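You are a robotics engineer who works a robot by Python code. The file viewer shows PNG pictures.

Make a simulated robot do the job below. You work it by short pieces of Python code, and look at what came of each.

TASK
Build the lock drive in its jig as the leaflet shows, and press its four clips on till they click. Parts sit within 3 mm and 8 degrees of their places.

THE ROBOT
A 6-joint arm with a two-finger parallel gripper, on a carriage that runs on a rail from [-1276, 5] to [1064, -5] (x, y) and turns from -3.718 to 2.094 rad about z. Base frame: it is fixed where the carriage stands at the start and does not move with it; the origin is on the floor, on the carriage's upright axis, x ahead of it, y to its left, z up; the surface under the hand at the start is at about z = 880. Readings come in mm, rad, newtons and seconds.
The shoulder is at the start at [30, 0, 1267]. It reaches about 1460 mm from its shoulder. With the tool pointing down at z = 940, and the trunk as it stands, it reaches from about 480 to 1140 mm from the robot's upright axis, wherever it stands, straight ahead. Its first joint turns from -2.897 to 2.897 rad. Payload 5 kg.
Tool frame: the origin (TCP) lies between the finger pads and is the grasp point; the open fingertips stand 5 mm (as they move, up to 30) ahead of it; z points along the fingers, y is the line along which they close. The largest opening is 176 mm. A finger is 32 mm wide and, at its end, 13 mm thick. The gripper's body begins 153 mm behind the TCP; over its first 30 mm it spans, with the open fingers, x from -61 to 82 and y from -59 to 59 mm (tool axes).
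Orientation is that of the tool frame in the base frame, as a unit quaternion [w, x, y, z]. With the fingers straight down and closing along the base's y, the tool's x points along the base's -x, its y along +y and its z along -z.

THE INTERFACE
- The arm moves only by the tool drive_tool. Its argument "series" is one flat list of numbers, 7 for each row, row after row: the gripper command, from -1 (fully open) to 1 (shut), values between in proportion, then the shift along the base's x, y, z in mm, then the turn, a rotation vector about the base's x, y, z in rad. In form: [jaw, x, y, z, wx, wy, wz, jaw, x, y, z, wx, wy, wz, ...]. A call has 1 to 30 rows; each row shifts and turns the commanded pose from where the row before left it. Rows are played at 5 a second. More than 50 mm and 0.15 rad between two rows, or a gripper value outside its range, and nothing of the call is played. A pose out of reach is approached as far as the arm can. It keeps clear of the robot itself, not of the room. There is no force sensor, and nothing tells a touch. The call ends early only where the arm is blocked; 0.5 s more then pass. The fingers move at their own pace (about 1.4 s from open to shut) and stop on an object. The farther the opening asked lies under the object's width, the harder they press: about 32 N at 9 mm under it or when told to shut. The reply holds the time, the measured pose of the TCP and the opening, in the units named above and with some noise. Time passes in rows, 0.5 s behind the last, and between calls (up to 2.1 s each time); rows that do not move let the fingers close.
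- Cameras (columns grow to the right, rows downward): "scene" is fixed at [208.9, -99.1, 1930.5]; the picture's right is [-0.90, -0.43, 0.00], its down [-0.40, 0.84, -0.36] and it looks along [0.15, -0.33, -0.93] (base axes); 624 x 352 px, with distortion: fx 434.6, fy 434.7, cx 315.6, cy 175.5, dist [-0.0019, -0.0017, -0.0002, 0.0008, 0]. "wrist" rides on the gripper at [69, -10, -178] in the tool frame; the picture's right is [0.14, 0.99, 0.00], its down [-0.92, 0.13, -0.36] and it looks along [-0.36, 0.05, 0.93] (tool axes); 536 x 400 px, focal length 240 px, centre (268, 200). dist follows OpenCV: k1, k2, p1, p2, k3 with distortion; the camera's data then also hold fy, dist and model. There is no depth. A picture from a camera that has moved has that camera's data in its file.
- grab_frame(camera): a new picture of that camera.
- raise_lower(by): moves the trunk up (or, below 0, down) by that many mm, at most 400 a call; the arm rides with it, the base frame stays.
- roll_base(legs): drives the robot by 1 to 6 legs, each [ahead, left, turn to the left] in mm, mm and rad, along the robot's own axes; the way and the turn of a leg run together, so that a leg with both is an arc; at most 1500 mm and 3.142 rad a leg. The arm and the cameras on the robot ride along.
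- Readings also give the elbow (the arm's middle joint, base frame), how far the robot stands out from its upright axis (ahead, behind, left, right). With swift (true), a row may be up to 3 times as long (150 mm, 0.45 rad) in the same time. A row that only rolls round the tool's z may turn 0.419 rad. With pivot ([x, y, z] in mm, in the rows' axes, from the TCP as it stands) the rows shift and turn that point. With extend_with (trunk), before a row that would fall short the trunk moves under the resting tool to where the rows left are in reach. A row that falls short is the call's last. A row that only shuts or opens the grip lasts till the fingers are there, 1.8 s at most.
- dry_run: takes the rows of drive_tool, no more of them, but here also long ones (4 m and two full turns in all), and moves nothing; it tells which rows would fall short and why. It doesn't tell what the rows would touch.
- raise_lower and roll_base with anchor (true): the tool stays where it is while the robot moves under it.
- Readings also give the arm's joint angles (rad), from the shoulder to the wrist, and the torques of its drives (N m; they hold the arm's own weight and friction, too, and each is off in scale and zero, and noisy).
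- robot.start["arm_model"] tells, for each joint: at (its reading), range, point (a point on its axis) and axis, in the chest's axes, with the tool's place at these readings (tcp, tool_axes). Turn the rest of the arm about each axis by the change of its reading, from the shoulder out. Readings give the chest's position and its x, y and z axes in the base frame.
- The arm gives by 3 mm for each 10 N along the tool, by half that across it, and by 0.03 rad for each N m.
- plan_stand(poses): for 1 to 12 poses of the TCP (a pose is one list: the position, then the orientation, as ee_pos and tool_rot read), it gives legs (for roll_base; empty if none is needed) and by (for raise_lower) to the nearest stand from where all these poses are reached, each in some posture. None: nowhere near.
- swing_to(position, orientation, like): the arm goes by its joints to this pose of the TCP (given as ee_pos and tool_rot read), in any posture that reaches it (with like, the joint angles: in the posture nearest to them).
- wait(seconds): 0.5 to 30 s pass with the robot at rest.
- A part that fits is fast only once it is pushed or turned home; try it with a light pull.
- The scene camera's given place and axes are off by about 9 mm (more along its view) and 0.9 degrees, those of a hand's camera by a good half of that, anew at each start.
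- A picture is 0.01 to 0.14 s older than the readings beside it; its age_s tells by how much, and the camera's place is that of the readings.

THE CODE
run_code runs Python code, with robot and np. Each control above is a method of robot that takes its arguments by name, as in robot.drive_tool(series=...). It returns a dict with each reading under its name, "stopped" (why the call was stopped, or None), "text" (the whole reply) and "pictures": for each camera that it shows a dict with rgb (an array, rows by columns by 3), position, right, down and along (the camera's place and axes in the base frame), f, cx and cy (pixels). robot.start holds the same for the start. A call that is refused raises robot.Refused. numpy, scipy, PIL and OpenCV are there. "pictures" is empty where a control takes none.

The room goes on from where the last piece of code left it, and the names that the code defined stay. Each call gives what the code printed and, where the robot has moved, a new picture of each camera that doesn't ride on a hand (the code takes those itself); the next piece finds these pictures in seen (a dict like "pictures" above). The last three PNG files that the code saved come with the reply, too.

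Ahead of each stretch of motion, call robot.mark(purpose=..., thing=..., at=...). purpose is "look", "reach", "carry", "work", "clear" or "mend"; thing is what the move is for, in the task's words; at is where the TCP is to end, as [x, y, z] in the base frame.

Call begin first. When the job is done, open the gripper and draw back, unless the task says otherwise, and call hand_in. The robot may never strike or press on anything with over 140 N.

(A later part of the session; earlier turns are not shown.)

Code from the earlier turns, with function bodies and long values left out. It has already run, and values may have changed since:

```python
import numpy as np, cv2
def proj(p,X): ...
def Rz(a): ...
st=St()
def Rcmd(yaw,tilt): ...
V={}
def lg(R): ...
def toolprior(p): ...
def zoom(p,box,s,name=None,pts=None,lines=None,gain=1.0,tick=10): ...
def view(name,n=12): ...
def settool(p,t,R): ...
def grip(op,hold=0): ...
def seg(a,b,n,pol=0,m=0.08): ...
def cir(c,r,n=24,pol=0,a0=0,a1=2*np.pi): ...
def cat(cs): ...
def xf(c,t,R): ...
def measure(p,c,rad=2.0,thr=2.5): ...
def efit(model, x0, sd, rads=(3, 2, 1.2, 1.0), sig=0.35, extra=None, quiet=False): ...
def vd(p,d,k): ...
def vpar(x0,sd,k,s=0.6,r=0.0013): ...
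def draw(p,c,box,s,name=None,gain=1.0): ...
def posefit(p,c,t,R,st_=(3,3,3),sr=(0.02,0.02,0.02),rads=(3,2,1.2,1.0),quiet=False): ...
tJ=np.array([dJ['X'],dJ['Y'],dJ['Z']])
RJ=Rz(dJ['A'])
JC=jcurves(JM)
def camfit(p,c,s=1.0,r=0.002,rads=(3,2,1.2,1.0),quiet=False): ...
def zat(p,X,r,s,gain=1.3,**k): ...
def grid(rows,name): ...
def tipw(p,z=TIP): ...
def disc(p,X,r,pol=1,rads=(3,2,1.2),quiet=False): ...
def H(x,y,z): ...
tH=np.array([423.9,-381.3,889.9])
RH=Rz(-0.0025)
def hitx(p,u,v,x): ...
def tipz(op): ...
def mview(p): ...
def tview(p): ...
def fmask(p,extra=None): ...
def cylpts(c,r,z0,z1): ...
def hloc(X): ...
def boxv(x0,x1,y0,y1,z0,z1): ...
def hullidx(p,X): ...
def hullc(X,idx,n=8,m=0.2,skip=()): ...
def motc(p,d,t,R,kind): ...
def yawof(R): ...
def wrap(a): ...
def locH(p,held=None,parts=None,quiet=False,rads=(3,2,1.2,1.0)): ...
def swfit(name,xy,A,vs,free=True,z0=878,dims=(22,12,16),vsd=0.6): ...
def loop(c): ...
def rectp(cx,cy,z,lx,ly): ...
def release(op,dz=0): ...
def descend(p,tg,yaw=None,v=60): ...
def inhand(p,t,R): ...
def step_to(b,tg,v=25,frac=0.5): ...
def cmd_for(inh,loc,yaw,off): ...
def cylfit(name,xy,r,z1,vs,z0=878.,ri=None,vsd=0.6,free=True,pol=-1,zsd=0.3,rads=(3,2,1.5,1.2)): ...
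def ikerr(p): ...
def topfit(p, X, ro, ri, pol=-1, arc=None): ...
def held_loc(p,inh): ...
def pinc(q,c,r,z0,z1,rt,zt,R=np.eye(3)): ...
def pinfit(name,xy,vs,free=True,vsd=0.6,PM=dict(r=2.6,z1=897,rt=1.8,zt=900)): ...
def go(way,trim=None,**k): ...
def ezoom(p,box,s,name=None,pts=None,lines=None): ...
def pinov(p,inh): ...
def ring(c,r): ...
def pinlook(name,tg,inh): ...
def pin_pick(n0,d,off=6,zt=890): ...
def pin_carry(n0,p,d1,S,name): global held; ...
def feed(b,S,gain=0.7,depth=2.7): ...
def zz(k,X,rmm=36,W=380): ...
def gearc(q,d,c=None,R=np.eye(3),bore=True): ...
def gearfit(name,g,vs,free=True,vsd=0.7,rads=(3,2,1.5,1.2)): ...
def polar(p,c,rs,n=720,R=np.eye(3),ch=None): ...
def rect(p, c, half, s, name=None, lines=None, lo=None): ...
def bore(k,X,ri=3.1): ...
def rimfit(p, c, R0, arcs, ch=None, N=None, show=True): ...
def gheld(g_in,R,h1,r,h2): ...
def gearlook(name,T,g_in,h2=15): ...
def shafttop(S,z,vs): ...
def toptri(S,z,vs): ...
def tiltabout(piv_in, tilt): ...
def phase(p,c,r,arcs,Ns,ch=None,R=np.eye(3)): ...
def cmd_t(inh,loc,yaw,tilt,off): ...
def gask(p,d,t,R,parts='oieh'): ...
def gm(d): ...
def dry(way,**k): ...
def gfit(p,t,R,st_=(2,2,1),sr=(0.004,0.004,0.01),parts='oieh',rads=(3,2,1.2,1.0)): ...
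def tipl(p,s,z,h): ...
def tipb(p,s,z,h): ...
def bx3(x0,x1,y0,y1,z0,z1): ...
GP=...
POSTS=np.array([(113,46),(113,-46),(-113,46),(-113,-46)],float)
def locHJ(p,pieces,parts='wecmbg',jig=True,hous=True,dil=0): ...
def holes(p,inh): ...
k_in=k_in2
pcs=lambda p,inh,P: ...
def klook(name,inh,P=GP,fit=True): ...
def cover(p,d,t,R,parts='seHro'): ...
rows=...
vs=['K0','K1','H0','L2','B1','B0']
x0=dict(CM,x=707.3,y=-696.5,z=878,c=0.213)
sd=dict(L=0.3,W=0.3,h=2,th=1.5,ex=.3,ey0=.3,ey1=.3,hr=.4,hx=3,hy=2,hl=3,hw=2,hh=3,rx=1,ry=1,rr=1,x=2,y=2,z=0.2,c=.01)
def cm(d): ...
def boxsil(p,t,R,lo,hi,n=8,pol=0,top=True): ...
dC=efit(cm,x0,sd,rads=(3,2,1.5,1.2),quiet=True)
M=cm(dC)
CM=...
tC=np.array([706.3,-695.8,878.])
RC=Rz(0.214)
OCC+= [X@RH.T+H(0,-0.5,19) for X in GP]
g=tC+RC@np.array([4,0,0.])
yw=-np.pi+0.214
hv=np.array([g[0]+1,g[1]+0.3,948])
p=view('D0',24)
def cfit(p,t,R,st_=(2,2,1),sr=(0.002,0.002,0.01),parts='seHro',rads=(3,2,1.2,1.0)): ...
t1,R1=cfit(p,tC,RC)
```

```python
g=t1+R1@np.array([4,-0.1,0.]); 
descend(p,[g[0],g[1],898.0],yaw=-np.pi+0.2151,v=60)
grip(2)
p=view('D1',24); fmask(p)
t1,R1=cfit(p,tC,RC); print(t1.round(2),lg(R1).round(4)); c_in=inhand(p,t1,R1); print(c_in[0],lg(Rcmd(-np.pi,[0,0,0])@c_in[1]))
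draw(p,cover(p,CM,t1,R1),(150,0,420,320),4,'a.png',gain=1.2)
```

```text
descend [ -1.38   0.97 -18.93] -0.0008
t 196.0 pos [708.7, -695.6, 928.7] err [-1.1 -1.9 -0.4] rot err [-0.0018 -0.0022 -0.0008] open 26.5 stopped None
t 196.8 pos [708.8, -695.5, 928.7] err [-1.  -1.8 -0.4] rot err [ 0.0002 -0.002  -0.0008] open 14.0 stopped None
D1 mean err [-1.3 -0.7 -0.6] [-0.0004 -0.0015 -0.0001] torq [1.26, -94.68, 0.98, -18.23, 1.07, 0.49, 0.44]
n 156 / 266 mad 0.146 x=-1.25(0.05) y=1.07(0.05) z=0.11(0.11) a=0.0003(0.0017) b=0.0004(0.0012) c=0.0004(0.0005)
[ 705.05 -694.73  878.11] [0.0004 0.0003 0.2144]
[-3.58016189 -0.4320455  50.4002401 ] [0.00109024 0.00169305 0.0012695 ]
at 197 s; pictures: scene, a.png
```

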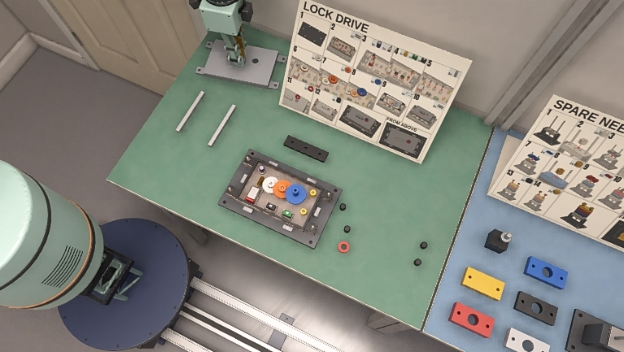

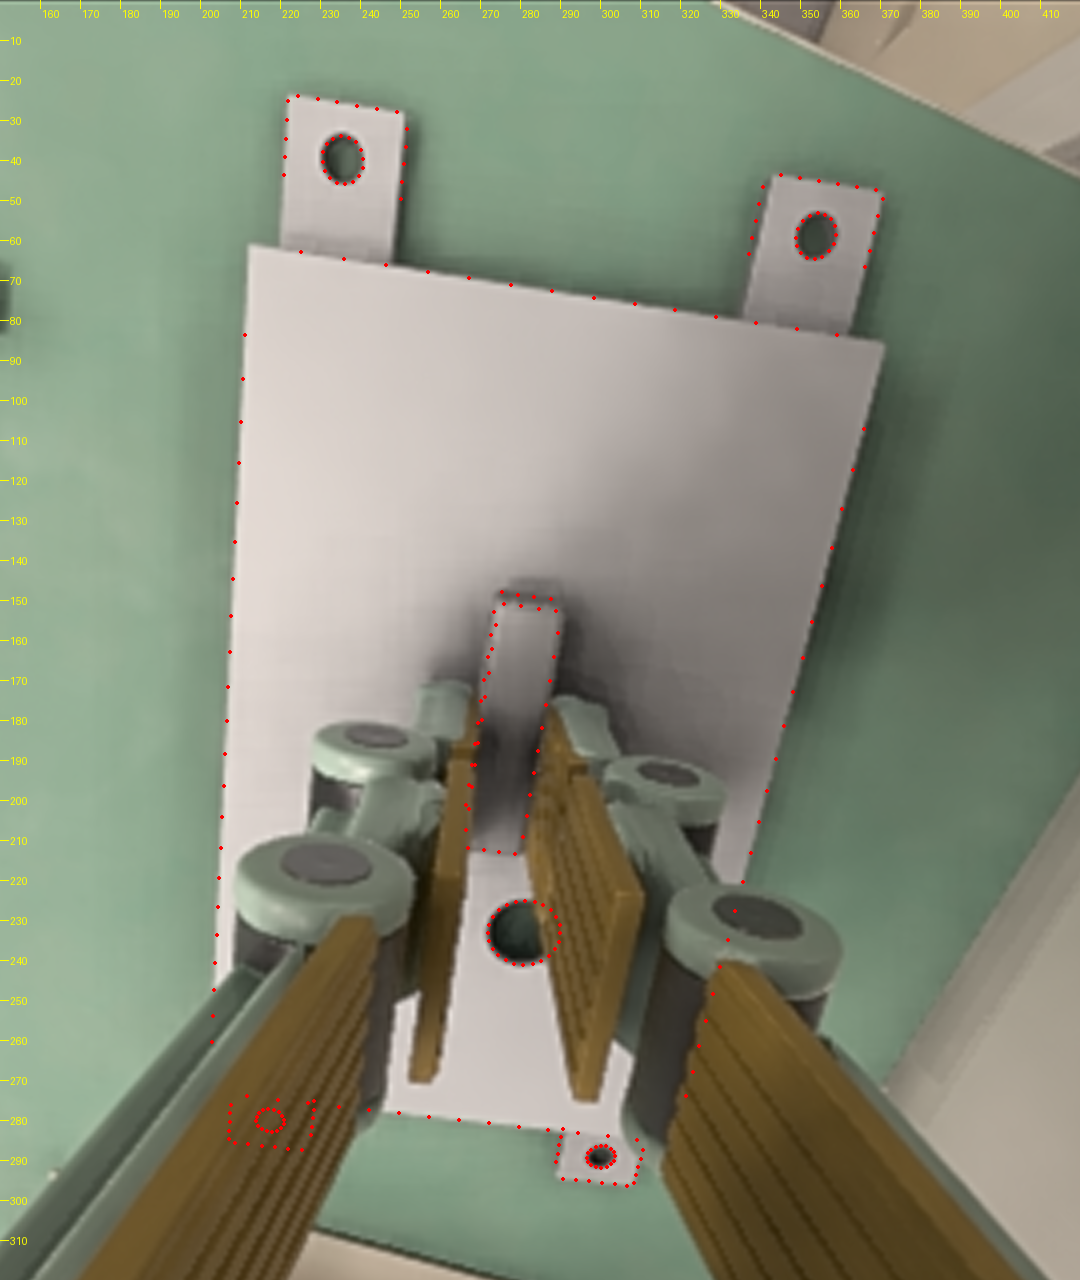

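```python
def locJ(p,pieces,quiet=False):
    fmask(p,list(OCC)+pieces+[bx3(-95,95,-60,60,0,22)@RH.T+tH]+[bx3(sx*95,sx*122,sy*35,sy*57,0,22)@RH.T+tH for sx in(1,-1) for sy in(1,-1)]+[cylpts(H(*q,0),3,tH[2]+20,tH[2]+39) for q in POSTS])
    c=xf(JC,tJ,RJ); camfit(p,c,1.5,0.0013,quiet=quiet); t,R=p['T']
    if not quiet: print('  tool-cmd',(t-p['cmd'][0]).round(2),lg(R@Rcmd(*p['cmd'][1:]).T).round(4))
    return c
def rawT(p):
    t,R,_,_=toolprior(p); settool(p,t,R)
def posttops(p,which=range(4),z=39.):
    out=[]
    for i in which:
        X=H(*POSTS[i],z); q=dict(p); q.pop('mask',None)
        for it in range(2): X=disc(q,X,2.0,1,rads=(2,1.5,1.2),quiet=True)
        out.append(hloc(X)[:2]-POSTS[i])
    return np.array(out)
for k in ['K6','K5']:
    q=V[k]; rawT(q); locJ(q,pcs(q,k_in,GP) if k=='K5' else [])
    print(k,posttops(q).round(2).tolist(), hloc(bore(k,H(-39,-12,61),3.4)).round(2), hloc(bore(k,H(-3,-12,35),3.3)).round(2), hloc(bore(k,H(30,-12,26.7),3.3)).round(2))
for k in ['U5','W11','O5']:
    q=dict(V[k]); T=q['T']; rawT(q); locJ(q,[]); print(k,(q['T'][0]-T[0]).round(2),lg(q['T'][1]@T[1].T).round(4))
```

```text
n 139 / 176 mad 0.16 x=0.19(0.09) y=-0.75(0.09) z=-0.33(0.08) a=-0.0000(0.0010) b=-0.0007(0.0008) c=0.0010(0.0004)
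  tool-cmd [-1.34 -1.7  -1.18] [-0.0018  0.0011 -0.0034]
K6 [[0.37, -0.39], [0.51, -0.82], [0.12, -0.65], [0.19, -0.64]] [-39.82 -12.62  61.  ] [ -3.11 -12.7   35.  ] [ 29.82 -12.74  26.7 ]
n 118 / 176 mad 0.178 x=0.45(0.10) y=-0.92(0.11) z=-0.50(0.10) a=-0.0001(0.0011) b=-0.0006(0.0009) c=0.0001(0.0005)
  tool-cmd [-0.44 -1.42 -1.53] [-0.001   0.0026  0.0053]
K5 [[0.82, -0.8], [0.58, -1.08], [0.27, -0.94], [0.52, -0.73]] [-39.38 -12.66  61.  ] [ -2.75 -12.74  35.  ] [ 30.09 -12.84  26.7 ]
n 74 / 176 mad 0.252 x=0.82(0.20) y=-0.77(0.14) z=0.30(0.15) a=0.0001(0.0013) b=-0.0009(0.0012) c=-0.0009(0.0007)
  tool-cmd [-1.21 -0.87  0.94] [-0.0027 -0.0013  0.0022]
U5 [ 0.36 -0.29  0.66] [ 0.0001 -0.0011 -0.0014]
n 98 / 176 mad 0.193 x=0.73(0.10) y=-0.32(0.13) z=0.81(0.15) a=0.0000(0.0013) b=-0.0005(0.0011) c=-0.0007(0.0006)
  tool-cmd [-0.8  -0.92  1.72] [-0.0018  0.0034 -0.0019]
W11 [ 0.72 -0.27  0.94] [-0.0002 -0.0004 -0.0014]
n 102 / 176 mad 0.241 x=1.02(0.11) y=-1.10(0.14) z=-0.69(0.14) a=0.0003(0.0012) b=-0.0008(0.0010) c=-0.0003(0.0006)
  tool-cmd [-1.12 -1.35 -0.55] [ 0.0011  0.0017 -0.0006]
O5 [ 0.25 -0.84 -0.46] [ 0.0001 -0.      0.0006]
at 197 s; pictures: none, as the robot has not moved
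```

```python
tH0=tH.copy(); tH=tH+np.array([0.35,-0.7,0]); print(H(0,0,0))
cp,cR=c_in
yw=-np.pi-0.0025-0.0013
tg=cmd_t(cp,np.array([0,0,50.]),yw,np.zeros(3),[-1.0,-1.3,-0.9]); print(tg)
robot.mark(purpose='carry',thing='cover',at=[float(x) for x in tg])
go([(st.p+[0,0,25],None,None,dict(v=90)),([700,-590,1010],-np.pi+0.08,None,dict(v=190)),([tg[0]+6,tg[1]-4,1016],yw,None,dict(v=210)),(tg+[0,0,12],None,None,dict(v=100)),(tg,None,None,dict(v=45))])
CP=[bx3(-95,95,-60,60,0,18.3)]+[bx3(sx*95,sx*122,sy*35,sy*57,0,5.2) for sx in(1,-1) for sy in(1,-1)]
def clook(name,inh):
    p=view(name,24); t,R=p['T']; fmask(p)
    tk,Rk=cfit(p,t+R@inh[0],R@inh[1],st_=(0.7,0.7,0.7),sr=(0.005,0.01,0.004),parts='sHro',rads=(2,1.5,1.2,1.0)); i2=inhand(p,tk,Rk); print('  slip',(i2[0]-inh[0]).round(2),lg(i2[1]@inh[1].T).round(4))
    c=locJ(p,pcs(p,i2,CP)); kc,kr=holes(p,i2); t,R=p['T']
    Is=[zat(p,H(*q,38),16,12,lines=[ring(H(*q,39),2)]) for q in POSTS[[0,1,3]]]+[zat(p,H(-39,-12,61),16,12,lines=[ring(H(-39.8,-12,61.2),7),ring(H(-39.8,-12,61.2),3.4)])]
    m,n,ok=measure(p,c,1.2)
    return p,kc,kr,i2,[Is,[zoom(p,(160,0,430,320),3,pts=m[ok],gain=1.2)]]
p,kc,kr,i2,Is=clook('D2',c_in); grid(Is,'a.png')
```

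```text
[ 424.25 -382.    889.9 ]
[ 428.82849427 -381.14564696  991.2002401 ]
t 200.7 pos [426.9, -382.7, 989.9] err [-1.9 -1.6 -1.3] rot err [0.     0.     0.0038] open 14.0 stopped None
D2 mean err [-1.6 -0.4 -1.2] [-0.     -0.      0.0035] torq [0.9, -87.01, 0.97, -18.64, 1.02, 0.7, 0.86]
n 116 / 202 mad 0.206 x=0.05(0.06) y=-0.02(0.06) z=-0.27(0.14) a=-0.0024(0.0037) b=0.0000(0.0018) c=-0.0002(0.0007)
  slip [0.05 0.02 0.27] [-0.0024 -0.      0.0002]
n 59 / 176 mad 0.162 x=0.22(0.18) y=-0.26(0.20) z=0.52(0.41) a=-0.0000(0.0013) b=0.0002(0.0013) c=-0.0009(0.0009)
  tool-cmd [-1.42 -0.63 -0.64] [-0.0001  0.0002  0.0025]
  hole [113.  46.] off [-0.5  0.9] z 49.72
  hole [113. -46.] off [-0.28  0.9 ] z 49.85
  hole [-113.   46.] off [-0.5   0.37] z 50.15
  hole [-113.  -46.] off [-0.28  0.37] z 50.28
  centre [-0.39  0.64 50.  ] rot [-0.0014  0.0019  0.0023]
at 201 s; pictures: scene, a.png
```

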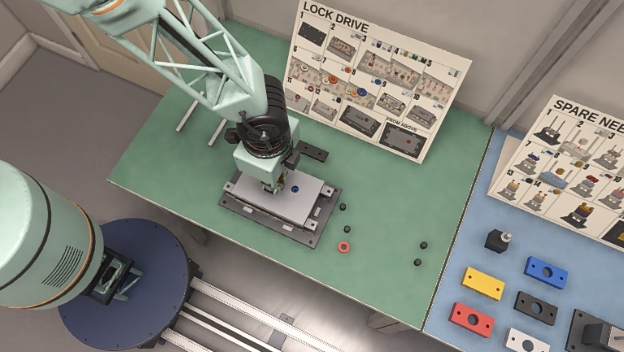

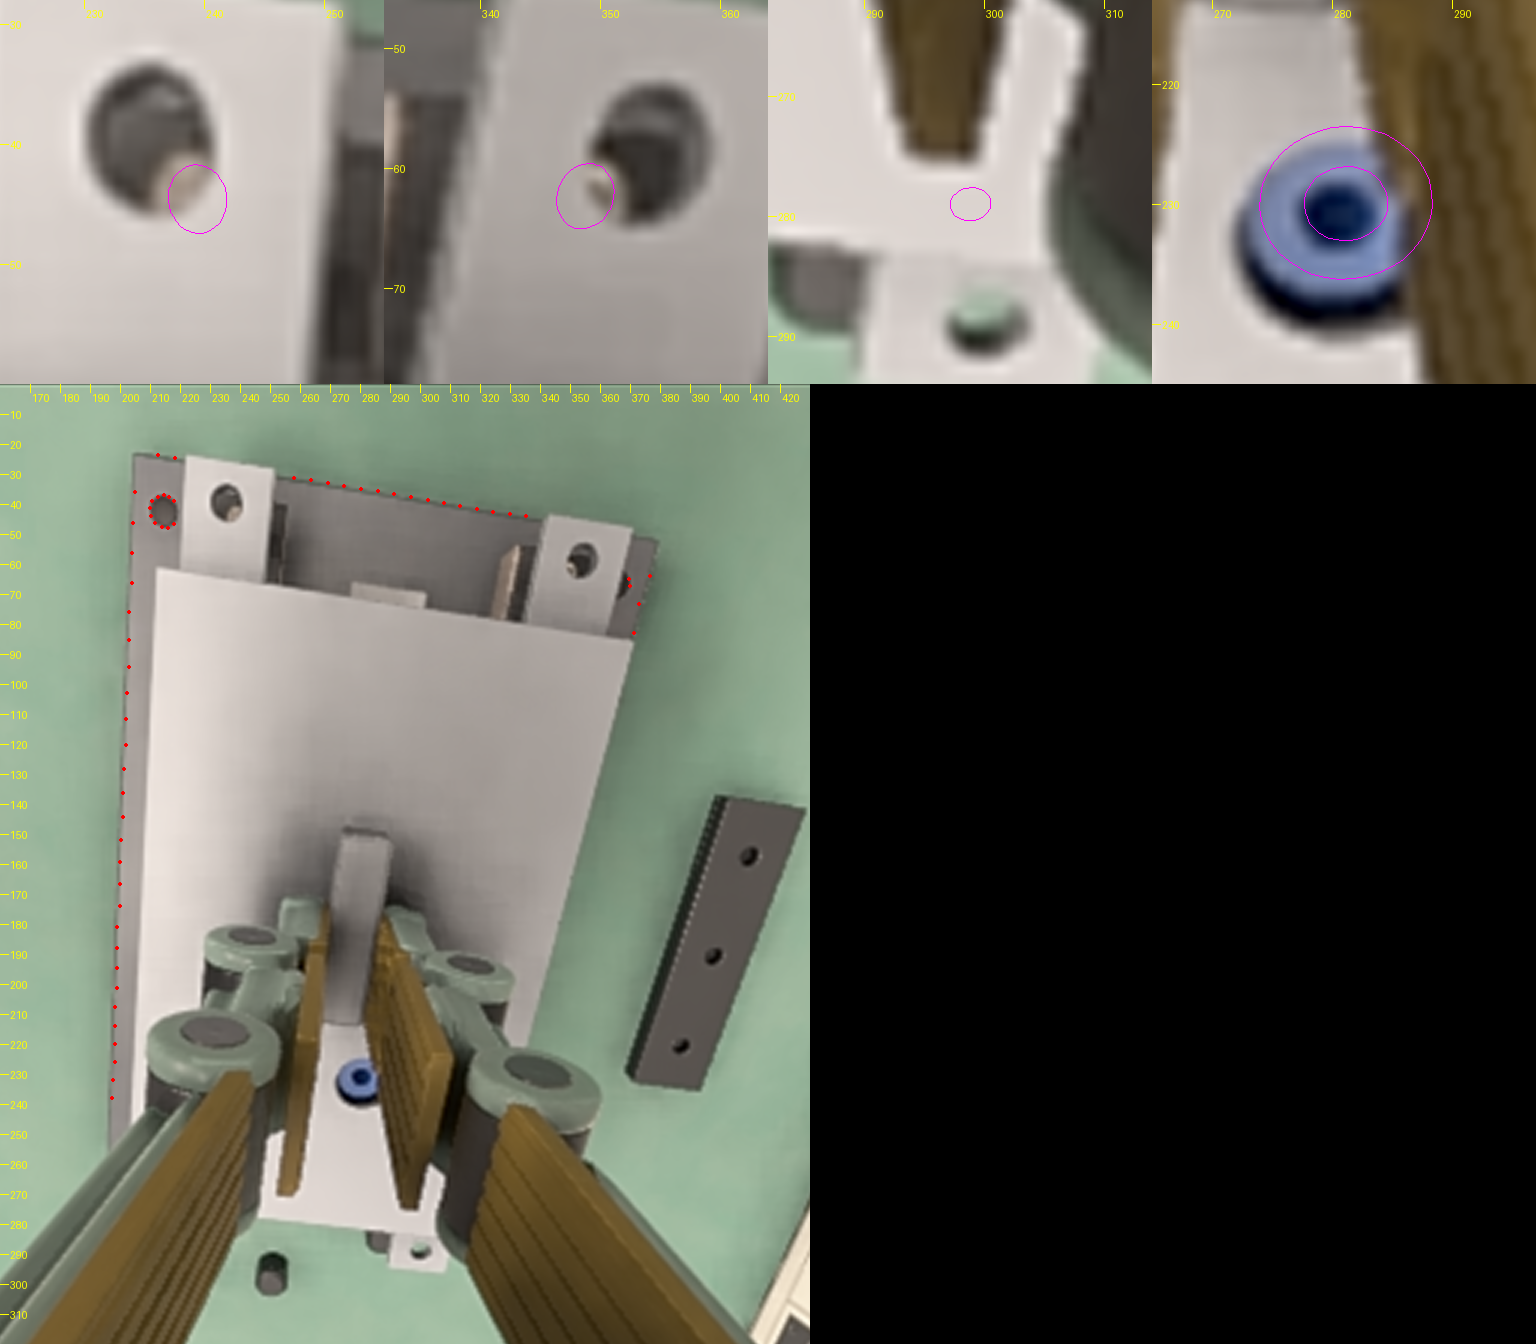

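```python
print(hloc(bore('D2',H(-40.5,-11.3,61.2),3.3)))
go([(st.p+[0,-0.35,-1.5],st.yaw-0.002,None),(st.p+[0,-0.35,-8.5],None,None)],v=14,blend=0.2)
p,kc,kr,i2,Is=clook('D3',c_in); grid(Is,'a.png'); print(hloc(bore('D3',H(-40.3,-11.6,61.2),3.3)), posttops(p,[0,1]))
```

```text
[-41.0522963  -11.48996877  61.2       ]
t 201.8 pos [425.7, -383.0, 981.5] err [-3.1 -1.5 -1.2] rot err [0.     0.     0.0058] open 14.0 stopped None
D3 mean err [-2.5 -1.  -0.5] [-0.0005  0.0007  0.0054] torq [-0.27, -88.51, 1.57, -16.35, 0.96, 0.8, 0.7]
n 115 / 202 mad 0.222 x=0.06(0.06) y=0.04(0.06) z=-0.19(0.14) a=-0.0007(0.0036) b=-0.0004(0.0018) c=0.0001(0.0007)
  slip [ 0.06 -0.04  0.19] [-0.0007  0.0004 -0.0001]
n 65 / 176 mad 0.197 x=0.73(0.17) y=-0.67(0.19) z=1.07(0.36) a=-0.0002(0.0013) b=0.0004(0.0013) c=-0.0012(0.0008)
  tool-cmd [-1.79 -1.67  0.56] [-0.0006  0.001   0.0042]
  hole [113.  46.] off [-0.88 -0.47] z 42.51
  hole [113. -46.] off [-0.68 -0.47] z 42.53
  hole [-113.   46.] off [-0.88 -0.97] z 43.03
  hole [-113.  -46.] off [-0.68 -0.97] z 43.05
  centre [-0.78 -0.72 42.78] rot [-0.0003  0.0023  0.0022]
[-40.9548633  -11.50086893  61.2       ] [[ 0.4290803   0.40130497]
 [-1.42175533 -0.73749431]]
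at 202 s; pictures: scene, a.png
```

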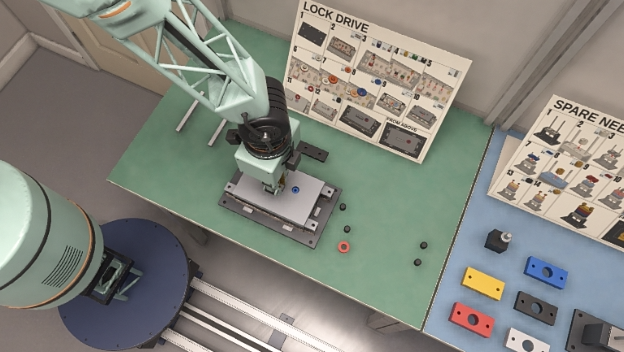

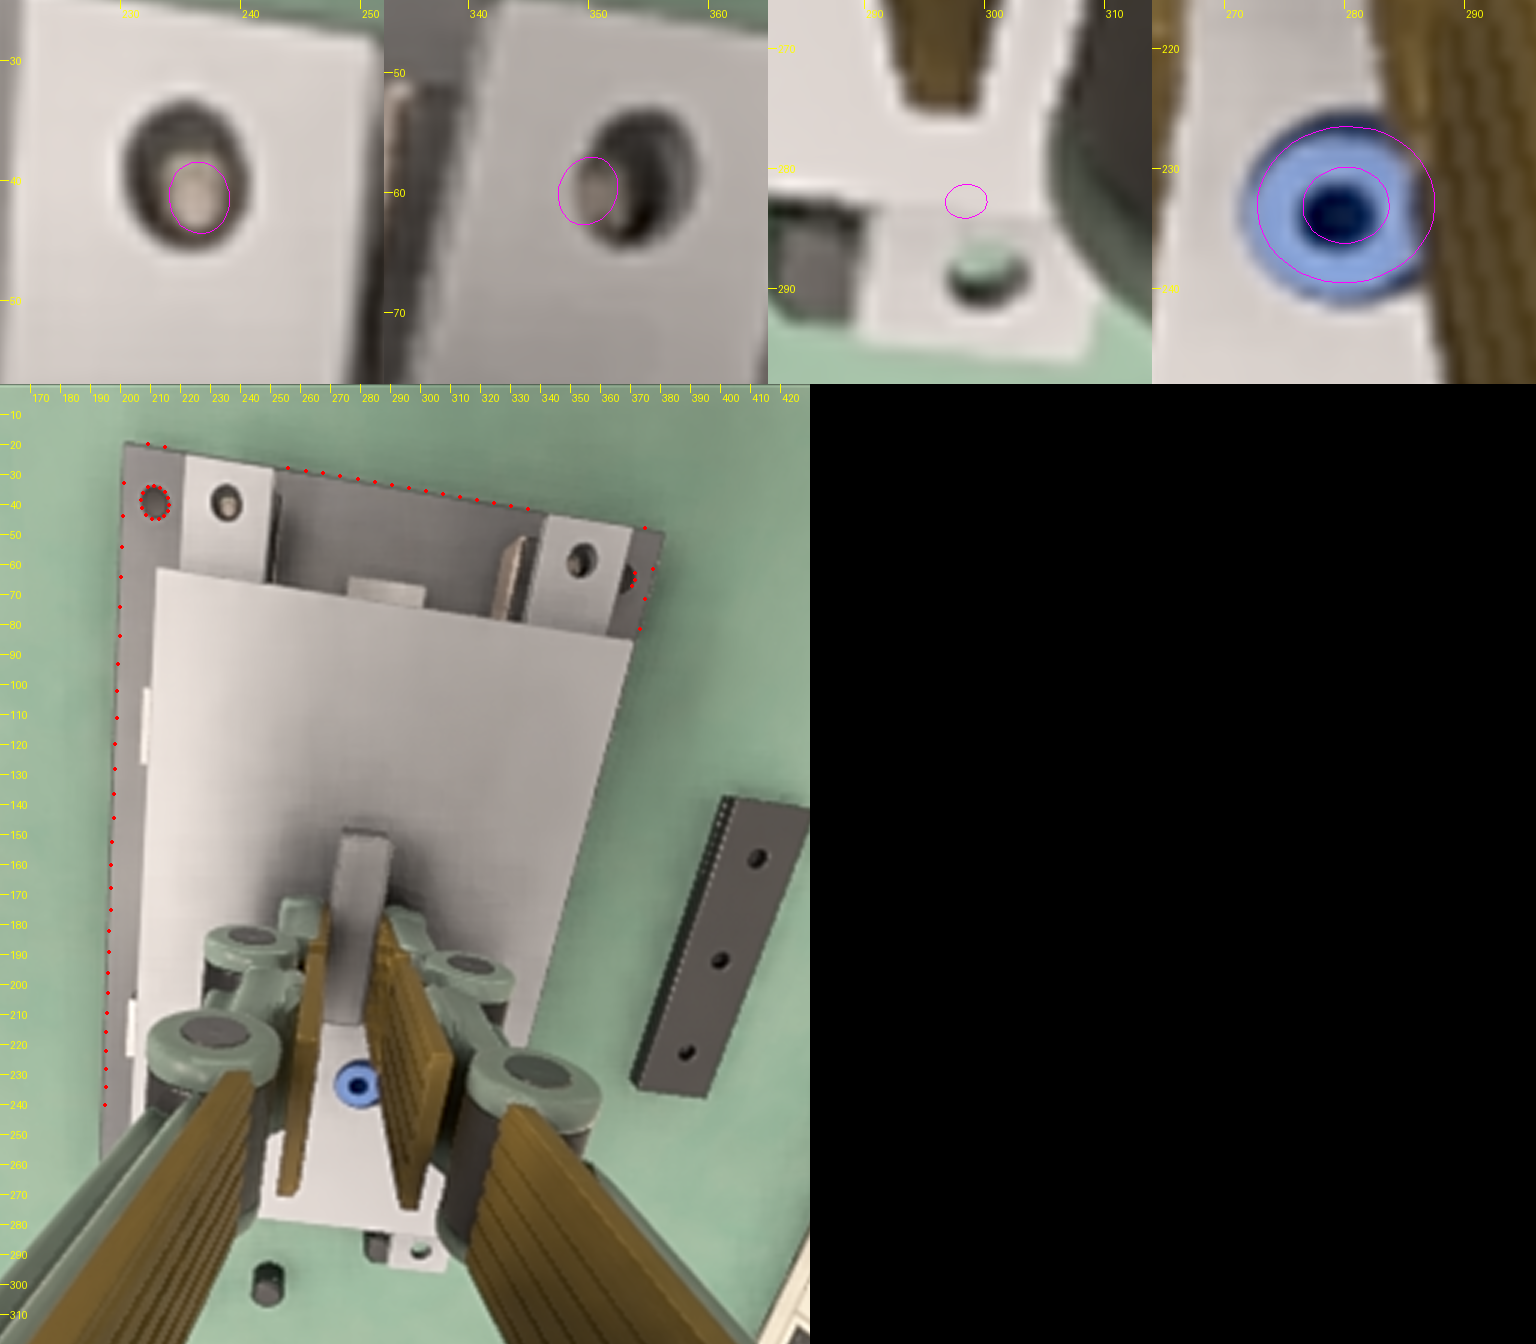

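```python
go([(st.p+[0.8,0.75,-1.6],st.yaw-0.002,None)],v=8,blend=0.2)
p,kc,kr,i2,Is=clook('D4',c_in); grid(Is[:1],'a.png'); print(hloc(bore('D4',H(-40.3,-11.6,61.2),3.3)), posttops(p,[0,1]))
```

```text
t 202.7 pos [427.2, -380.9, 979.7] err [-2.4 -0.2 -1.4] rot err [-0.002   0.     -0.0002] open 14.0 stopped None
D4 mean err [-1.6 -0.1 -1.6] [-0.0009 -0.     -0.0014] torq [1.97, -88.0, 0.81, -18.07, 1.02, 0.72, 0.89]
n 112 / 202 mad 0.191 x=-0.02(0.06) y=-0.04(0.06) z=-0.10(0.14) a=-0.0015(0.0035) b=-0.0017(0.0017) c=0.0007(0.0007)
  slip [-0.02  0.04  0.1 ] [-0.0015  0.0017 -0.0007]
n 67 / 176 mad 0.201 x=-0.34(0.16) y=-1.01(0.18) z=1.06(0.33) a=-0.0001(0.0013) b=0.0005(0.0013) c=-0.0015(0.0008)
  tool-cmd [-1.94 -1.11 -0.55] [-0.001   0.0005 -0.003 ]
  hole [113.  46.] off [ 0.11 -0.19] z 40.04
  hole [113. -46.] off [-0.47 -0.19] z 40.16
  hole [-113.   46.] off [0.11 1.23] z 40.13
  hole [-113.  -46.] off [-0.47  1.24] z 40.26
  centre [-0.18  0.52 40.15] rot [-0.0014  0.0004 -0.0063]
[-40.73989743 -11.52059899  61.2       ] [[ 0.35464995  0.49967422]
 [-0.17921244 -0.96961921]]
at 203 s; pictures: scene, a.png
```

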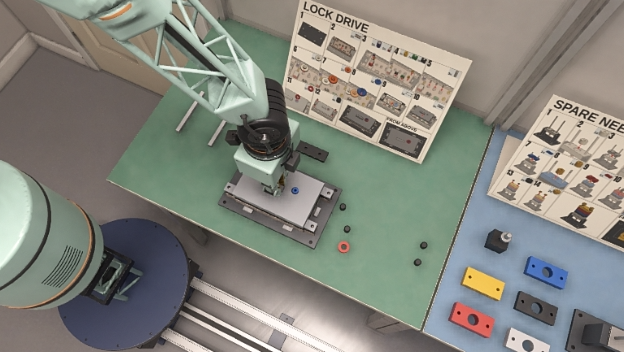

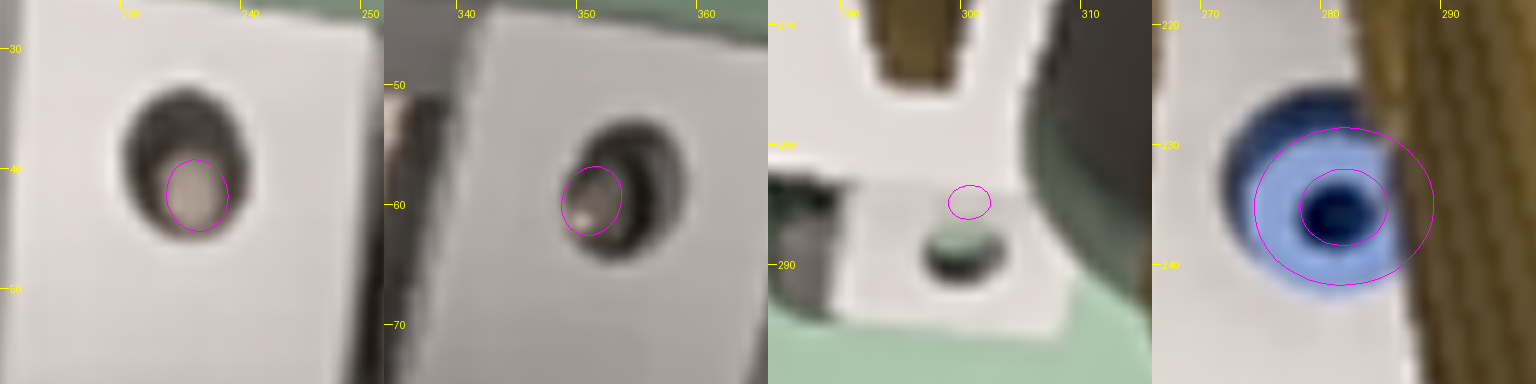

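```python
go([(st.p+[0.1,-0.1,-0.2],st.yaw+0.0058,None,dict(v=1.0)),(st.p+[0.1,-0.1,-4.0],None,None)],v=10,blend=0.15)
p,kc,kr,i2,Is=clook('D5',c_in); grid(Is[:1],'a.png'); print(hloc(bore('D5',H(-40.3,-11.6,61.2),3.3)), posttops(p,[0,1]))
```

```text
t 203.9 pos [427.9, -382.1, 976.4] err [-1.8 -1.3 -0.7] rot err [0.    0.002 0.002] open 14.0 stopped None
D5 mean err [-1.9 -0.6 -0.4] [-0.0007  0.0021  0.0011] torq [0.26, -87.67, -0.3, -14.49, 0.9, 0.89, 0.68]
n 112 / 202 mad 0.188 x=-0.03(0.06) y=0.06(0.06) z=-0.12(0.15) a=-0.0008(0.0035) b=-0.0024(0.0019) c=-0.0003(0.0007)
  slip [-0.03 -0.06  0.12] [-0.0008  0.0024  0.0003]
n 79 / 176 mad 0.145 x=0.50(0.15) y=-0.60(0.17) z=0.54(0.22) a=-0.0001(0.0013) b=0.0004(0.0012) c=-0.0010(0.0007)
  tool-cmd [-1.36 -1.19  0.12] [-0.0008  0.0025  0.0001]
  hole [113.  46.] off [0.31 0.59] z 36.58
  hole [113. -46.] off [0.46 0.59] z 36.62
  hole [-113.   46.] off [0.31 0.24] z 36.99
  hole [-113.  -46.] off [0.46 0.24] z 37.04
  centre [ 0.38  0.42 36.81] rot [-0.0005  0.0018  0.0015]
[-40.73198936 -11.45434473  61.2       ] [[ 0.07810245  0.61200823]
 [-0.14204364 -0.16634436]]
at 204 s; pictures: scene, a.png
```

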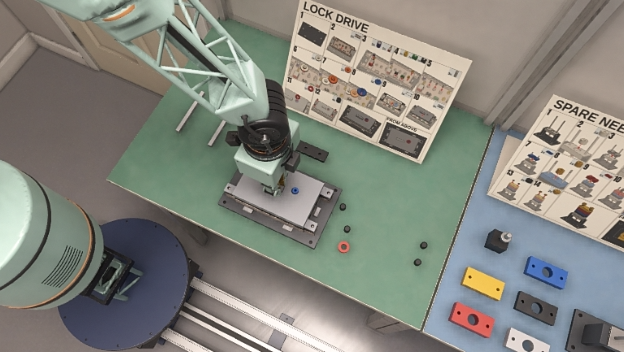

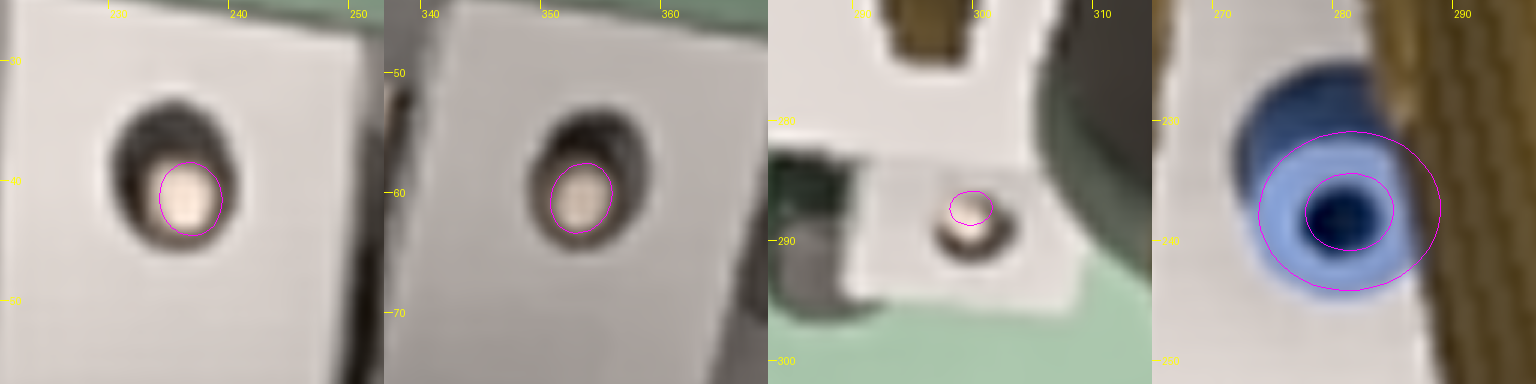

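```python
go([(st.p+[-0.3,-0.15,-15.2],None,None)],v=20,blend=0.25)
p,kc,kr,i2,Is=clook('D6',c_in); grid(Is,'a.png'); print(hloc(bore('D6',H(-40.3,-11.6,61.2),3.3)), posttops(p,[0,1,3]))
```

```text
t 205.2 pos [427.2, -382.7, 964.5] err [-2.2 -1.7  2.6] rot err [-0.    -0.002  0.002] open 14.0 stopped None
D6 mean err [-2.  -0.8  2.3] [-0.0007 -0.0011  0.0021] torq [1.83, -75.29, -0.07, -11.9, 1.39, 0.68, 0.65]
n 104 / 202 mad 0.196 x=0.04(0.06) y=-0.01(0.06) z=-0.22(0.14) a=-0.0038(0.0037) b=0.0050(0.0019) c=-0.0012(0.0008)
  slip [0.03 0.01 0.22] [-0.0038 -0.005   0.0012]
n 103 / 176 mad 0.168 x=-0.13(0.13) y=-0.19(0.15) z=0.74(0.20) a=-0.0002(0.0013) b=0.0003(0.0012) c=-0.0016(0.0006)
  tool-cmd [-2.11 -0.96  3.08] [-0.0009 -0.0008  0.0004]
  hole [113.  46.] off [-0.48  0.53] z 23.62
  hole [113. -46.] off [-0.39  0.53] z 23.95
  hole [-113.   46.] off [-0.48  0.31] z 24.95
  hole [-113.  -46.] off [-0.39  0.31] z 25.29
  centre [-0.44  0.42 24.45] rot [-0.0037  0.0059  0.001 ]
[-40.90671365 -11.53052867  61.2       ] [[-0.21404134  0.42713178]
 [-0.34731386  0.07063216]
 [-1.66627517 -0.17308595]]
at 205 s; pictures: scene, a.png
```

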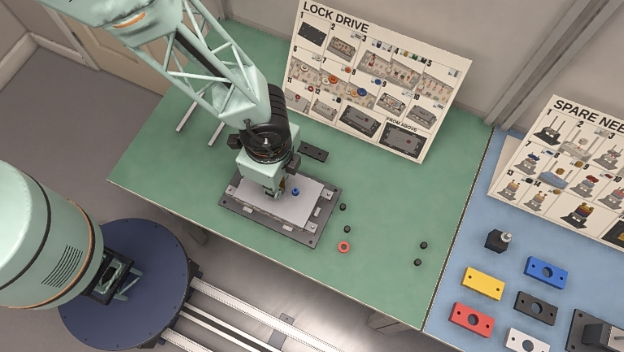

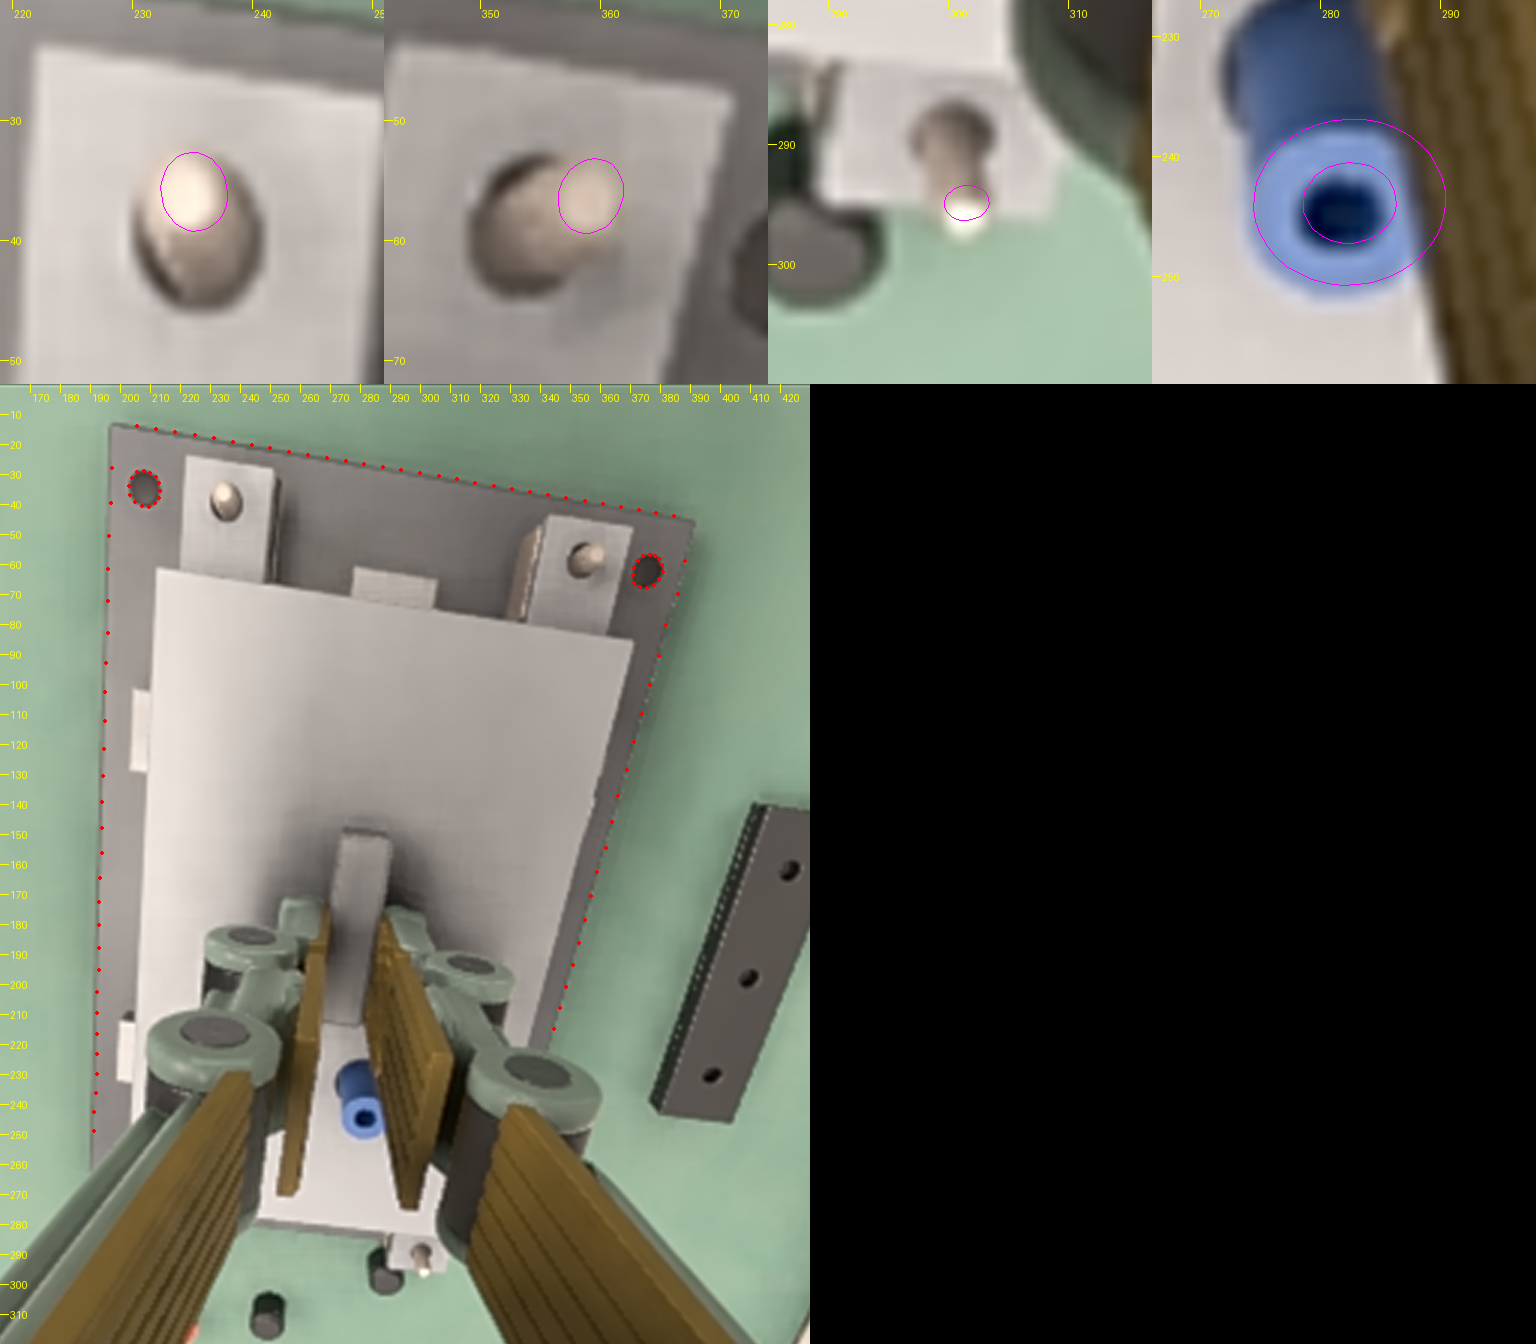

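```python
def earl(sx,sy,zs):
    return [(np.array([H(sx*95,sy*35,z),H(sx*122,sy*35,z)]),c) for z,c in zs]
zs=[(0,(255,255,0)),(19,(255,0,255)),(22,(0,255,255)),(27.2,(255,0,0))]
A=[ezoom(V['K6'],(330,20,375,80),12),ezoom(V['K6'],(330,20,375,80),12,lines=earl(1,-1,zs)),]
B=[ezoom(V['D6'],(320,35,365,95),12),ezoom(V['D6'],(320,35,365,95),12,lines=earl(1,-1,zs))]
C=[ezoom(V['K2'],(110,305,200,400),7),ezoom(V['K2'],(110,305,200,400),7,lines=[np.array([H(122,-57,z),H(122,-35,z)]) for z in(0,19)]+[ring(H(113,-46,39),2)])]
grid([A+C[:1],B+C[1:]],'a.png')
```

```text
at 205 s; pictures: a.png
```

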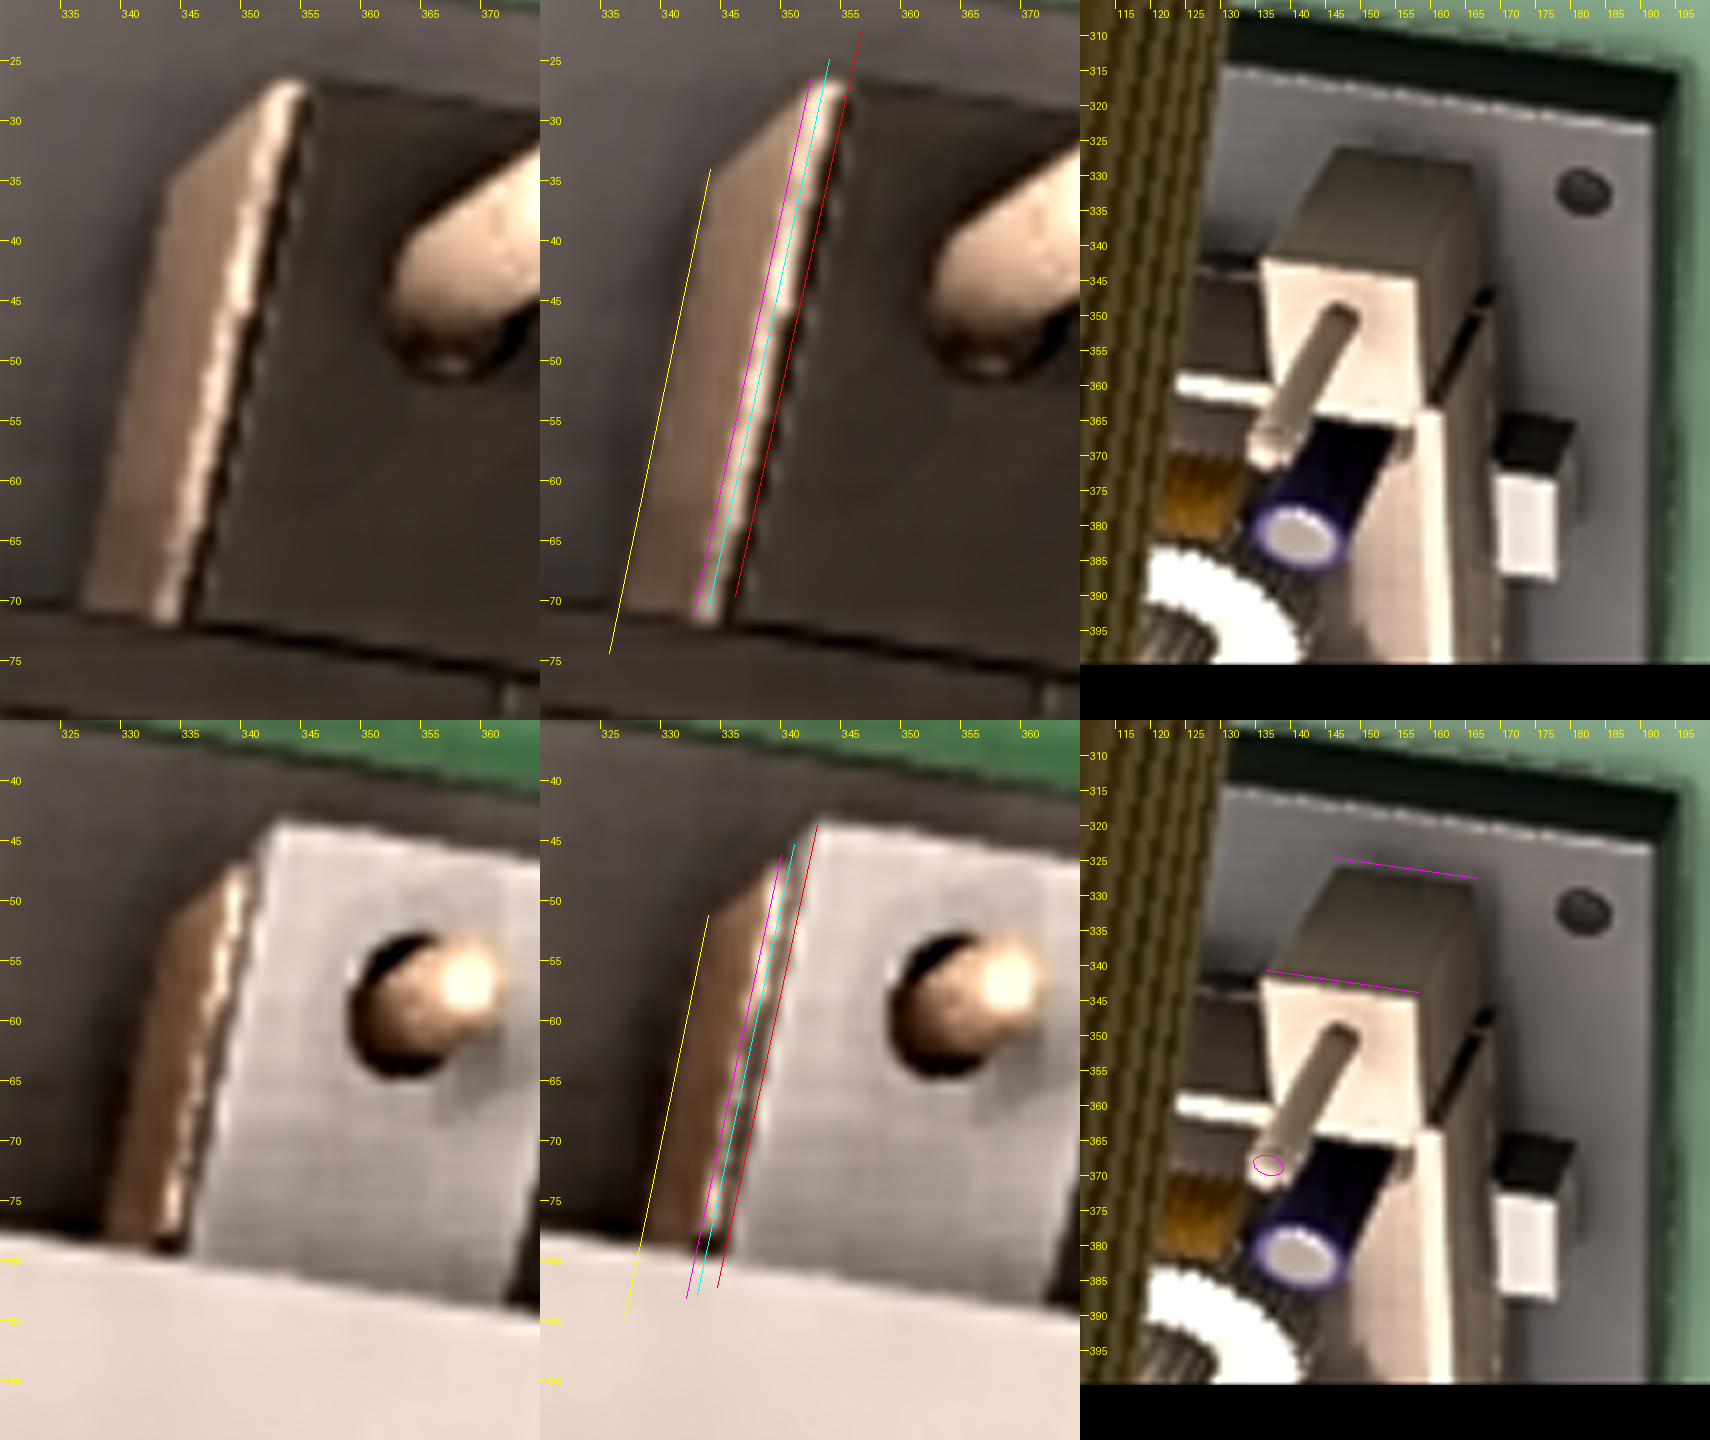

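```python
cands={'ring':(225,-331.8,885),'k1':(235.4,-377,890),'k2':(272,-432,890),'k3':(52,-412,890),'k4':(48,-368,890)}
for n,X in cands.items():
    L=[]
    for k,q in V.items():
        if 'T' not in q or k[0]=='h': continue
        X=np.array(X,float); uv=proj(q,X[None])[0]; d=(X-np.array(q['position']))@np.array(q['along'])
        if d>0 and 15<uv[0]<521 and 15<uv[1]<385:
            qq=dict(q); fmask(qq)
            if not qq['mask'][int(uv[1])-8:int(uv[1])+8,int(uv[0])-8:int(uv[0])+8].any(): L.append((int(d),k))
    L.sort(); print(n,L[:14]); cands[n]=(X,[k for d,k in L])
rows=[[zz(k,cands[n][0],26,230) for k in cands[n][1][:8]] for n in cands]
grid(rows,'a.png')
```

```text
ring [(168, 'Q1'), (187, 'Q0'), (189, 'M1'), (190, 'G1'), (209, 'B4'), (211, 'Y1'), (212, 'G3'), (214, 'G0'), (214, 'M0'), (214, 'U1'), (215, 'B3'), (217, 'P1'), (217, 'P2'), (218, 'G2')]
k1 [(181, 'Q0'), (182, 'C1'), (182, 'C2'), (188, 'M1'), (195, 'G1'), (205, 'Y1'), (208, 'U1'), (209, 'C0'), (211, 'P1'), (211, 'P2'), (214, 'M0'), (219, 'G0'), (221, 'B4'), (224, 'G3')]
k2 [(171, 'C1'), (171, 'C2'), (185, 'M1'), (194, 'Y1'), (198, 'C0'), (198, 'U1'), (201, 'P1'), (201, 'P2'), (212, 'M0'), (214, 'Y0'), (221, 'P0'), (222, 'U0'), (240, 'M4'), (242, 'B4')]
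k3 [(205, 'O1'), (221, 'O0'), (249, 'C1'), (249, 'C2'), (276, 'C0'), (279, 'P1'), (279, 'P2'), (299, 'P0'), (411, 'D2')]
k4 [(248, 'C1'), (248, 'C2'), (275, 'C0'), (275, 'U1'), (278, 'P1'), (278, 'P2'), (298, 'P0')]
Traceback (most recent call last):
  File "code133", line 11, in <module>
    rows=[[zz(k,cands[n][0],26,230) for k in cands[n][1][:8]] for n in cands]
           ~~^^^^^^^^^^^^^^^^^^^^^^
  File "code76", line 3, in zz
    u,v=proj(p,X); return ezoom(p,(int(u-r),int(v-r),int(u+r),int(v+r)),s)
                          ~~~~~^^^^^^^^^^^^^^^^^^^^^^^^^^^^^^^^^^^^^^^^^^^
  File "code59", line 3, in ezoom
    q=dict(p); sub=p['rgb'][box[1]:box[3],box[0]:box[2]]; lo,hi=np.percentile(sub,0.5),np.percentile(sub,99.5)
                                                                ~~~~~~~~~~~~~^^^^^^^^^
IndexError: index -1 is out of bounds for axis 0 with size 0
at 205 s; pictures: none, as the robot has not moved
```

```python
def zz(k,X,rmm=36,W=380,**kw):
    p=V[k]; d=(np.array(X)-np.array(p['position']))@np.array(p['along']); r=int(rmm*240/d)+1; s=max(2,int(W/(2*r)))
    u,v=proj(p,X); u=min(max(u,r),536-r); v=min(max(v,r),400-r); return ezoom(p,(int(u-r),int(v-r),int(u+r),int(v+r)),s,**kw)
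rows=[[zz(k,cands[n][0],26,230) for k in cands[n][1][:8]] for n in cands]
grid(rows,'a.png')
```

```text
at 205 s; pictures: a.png
```

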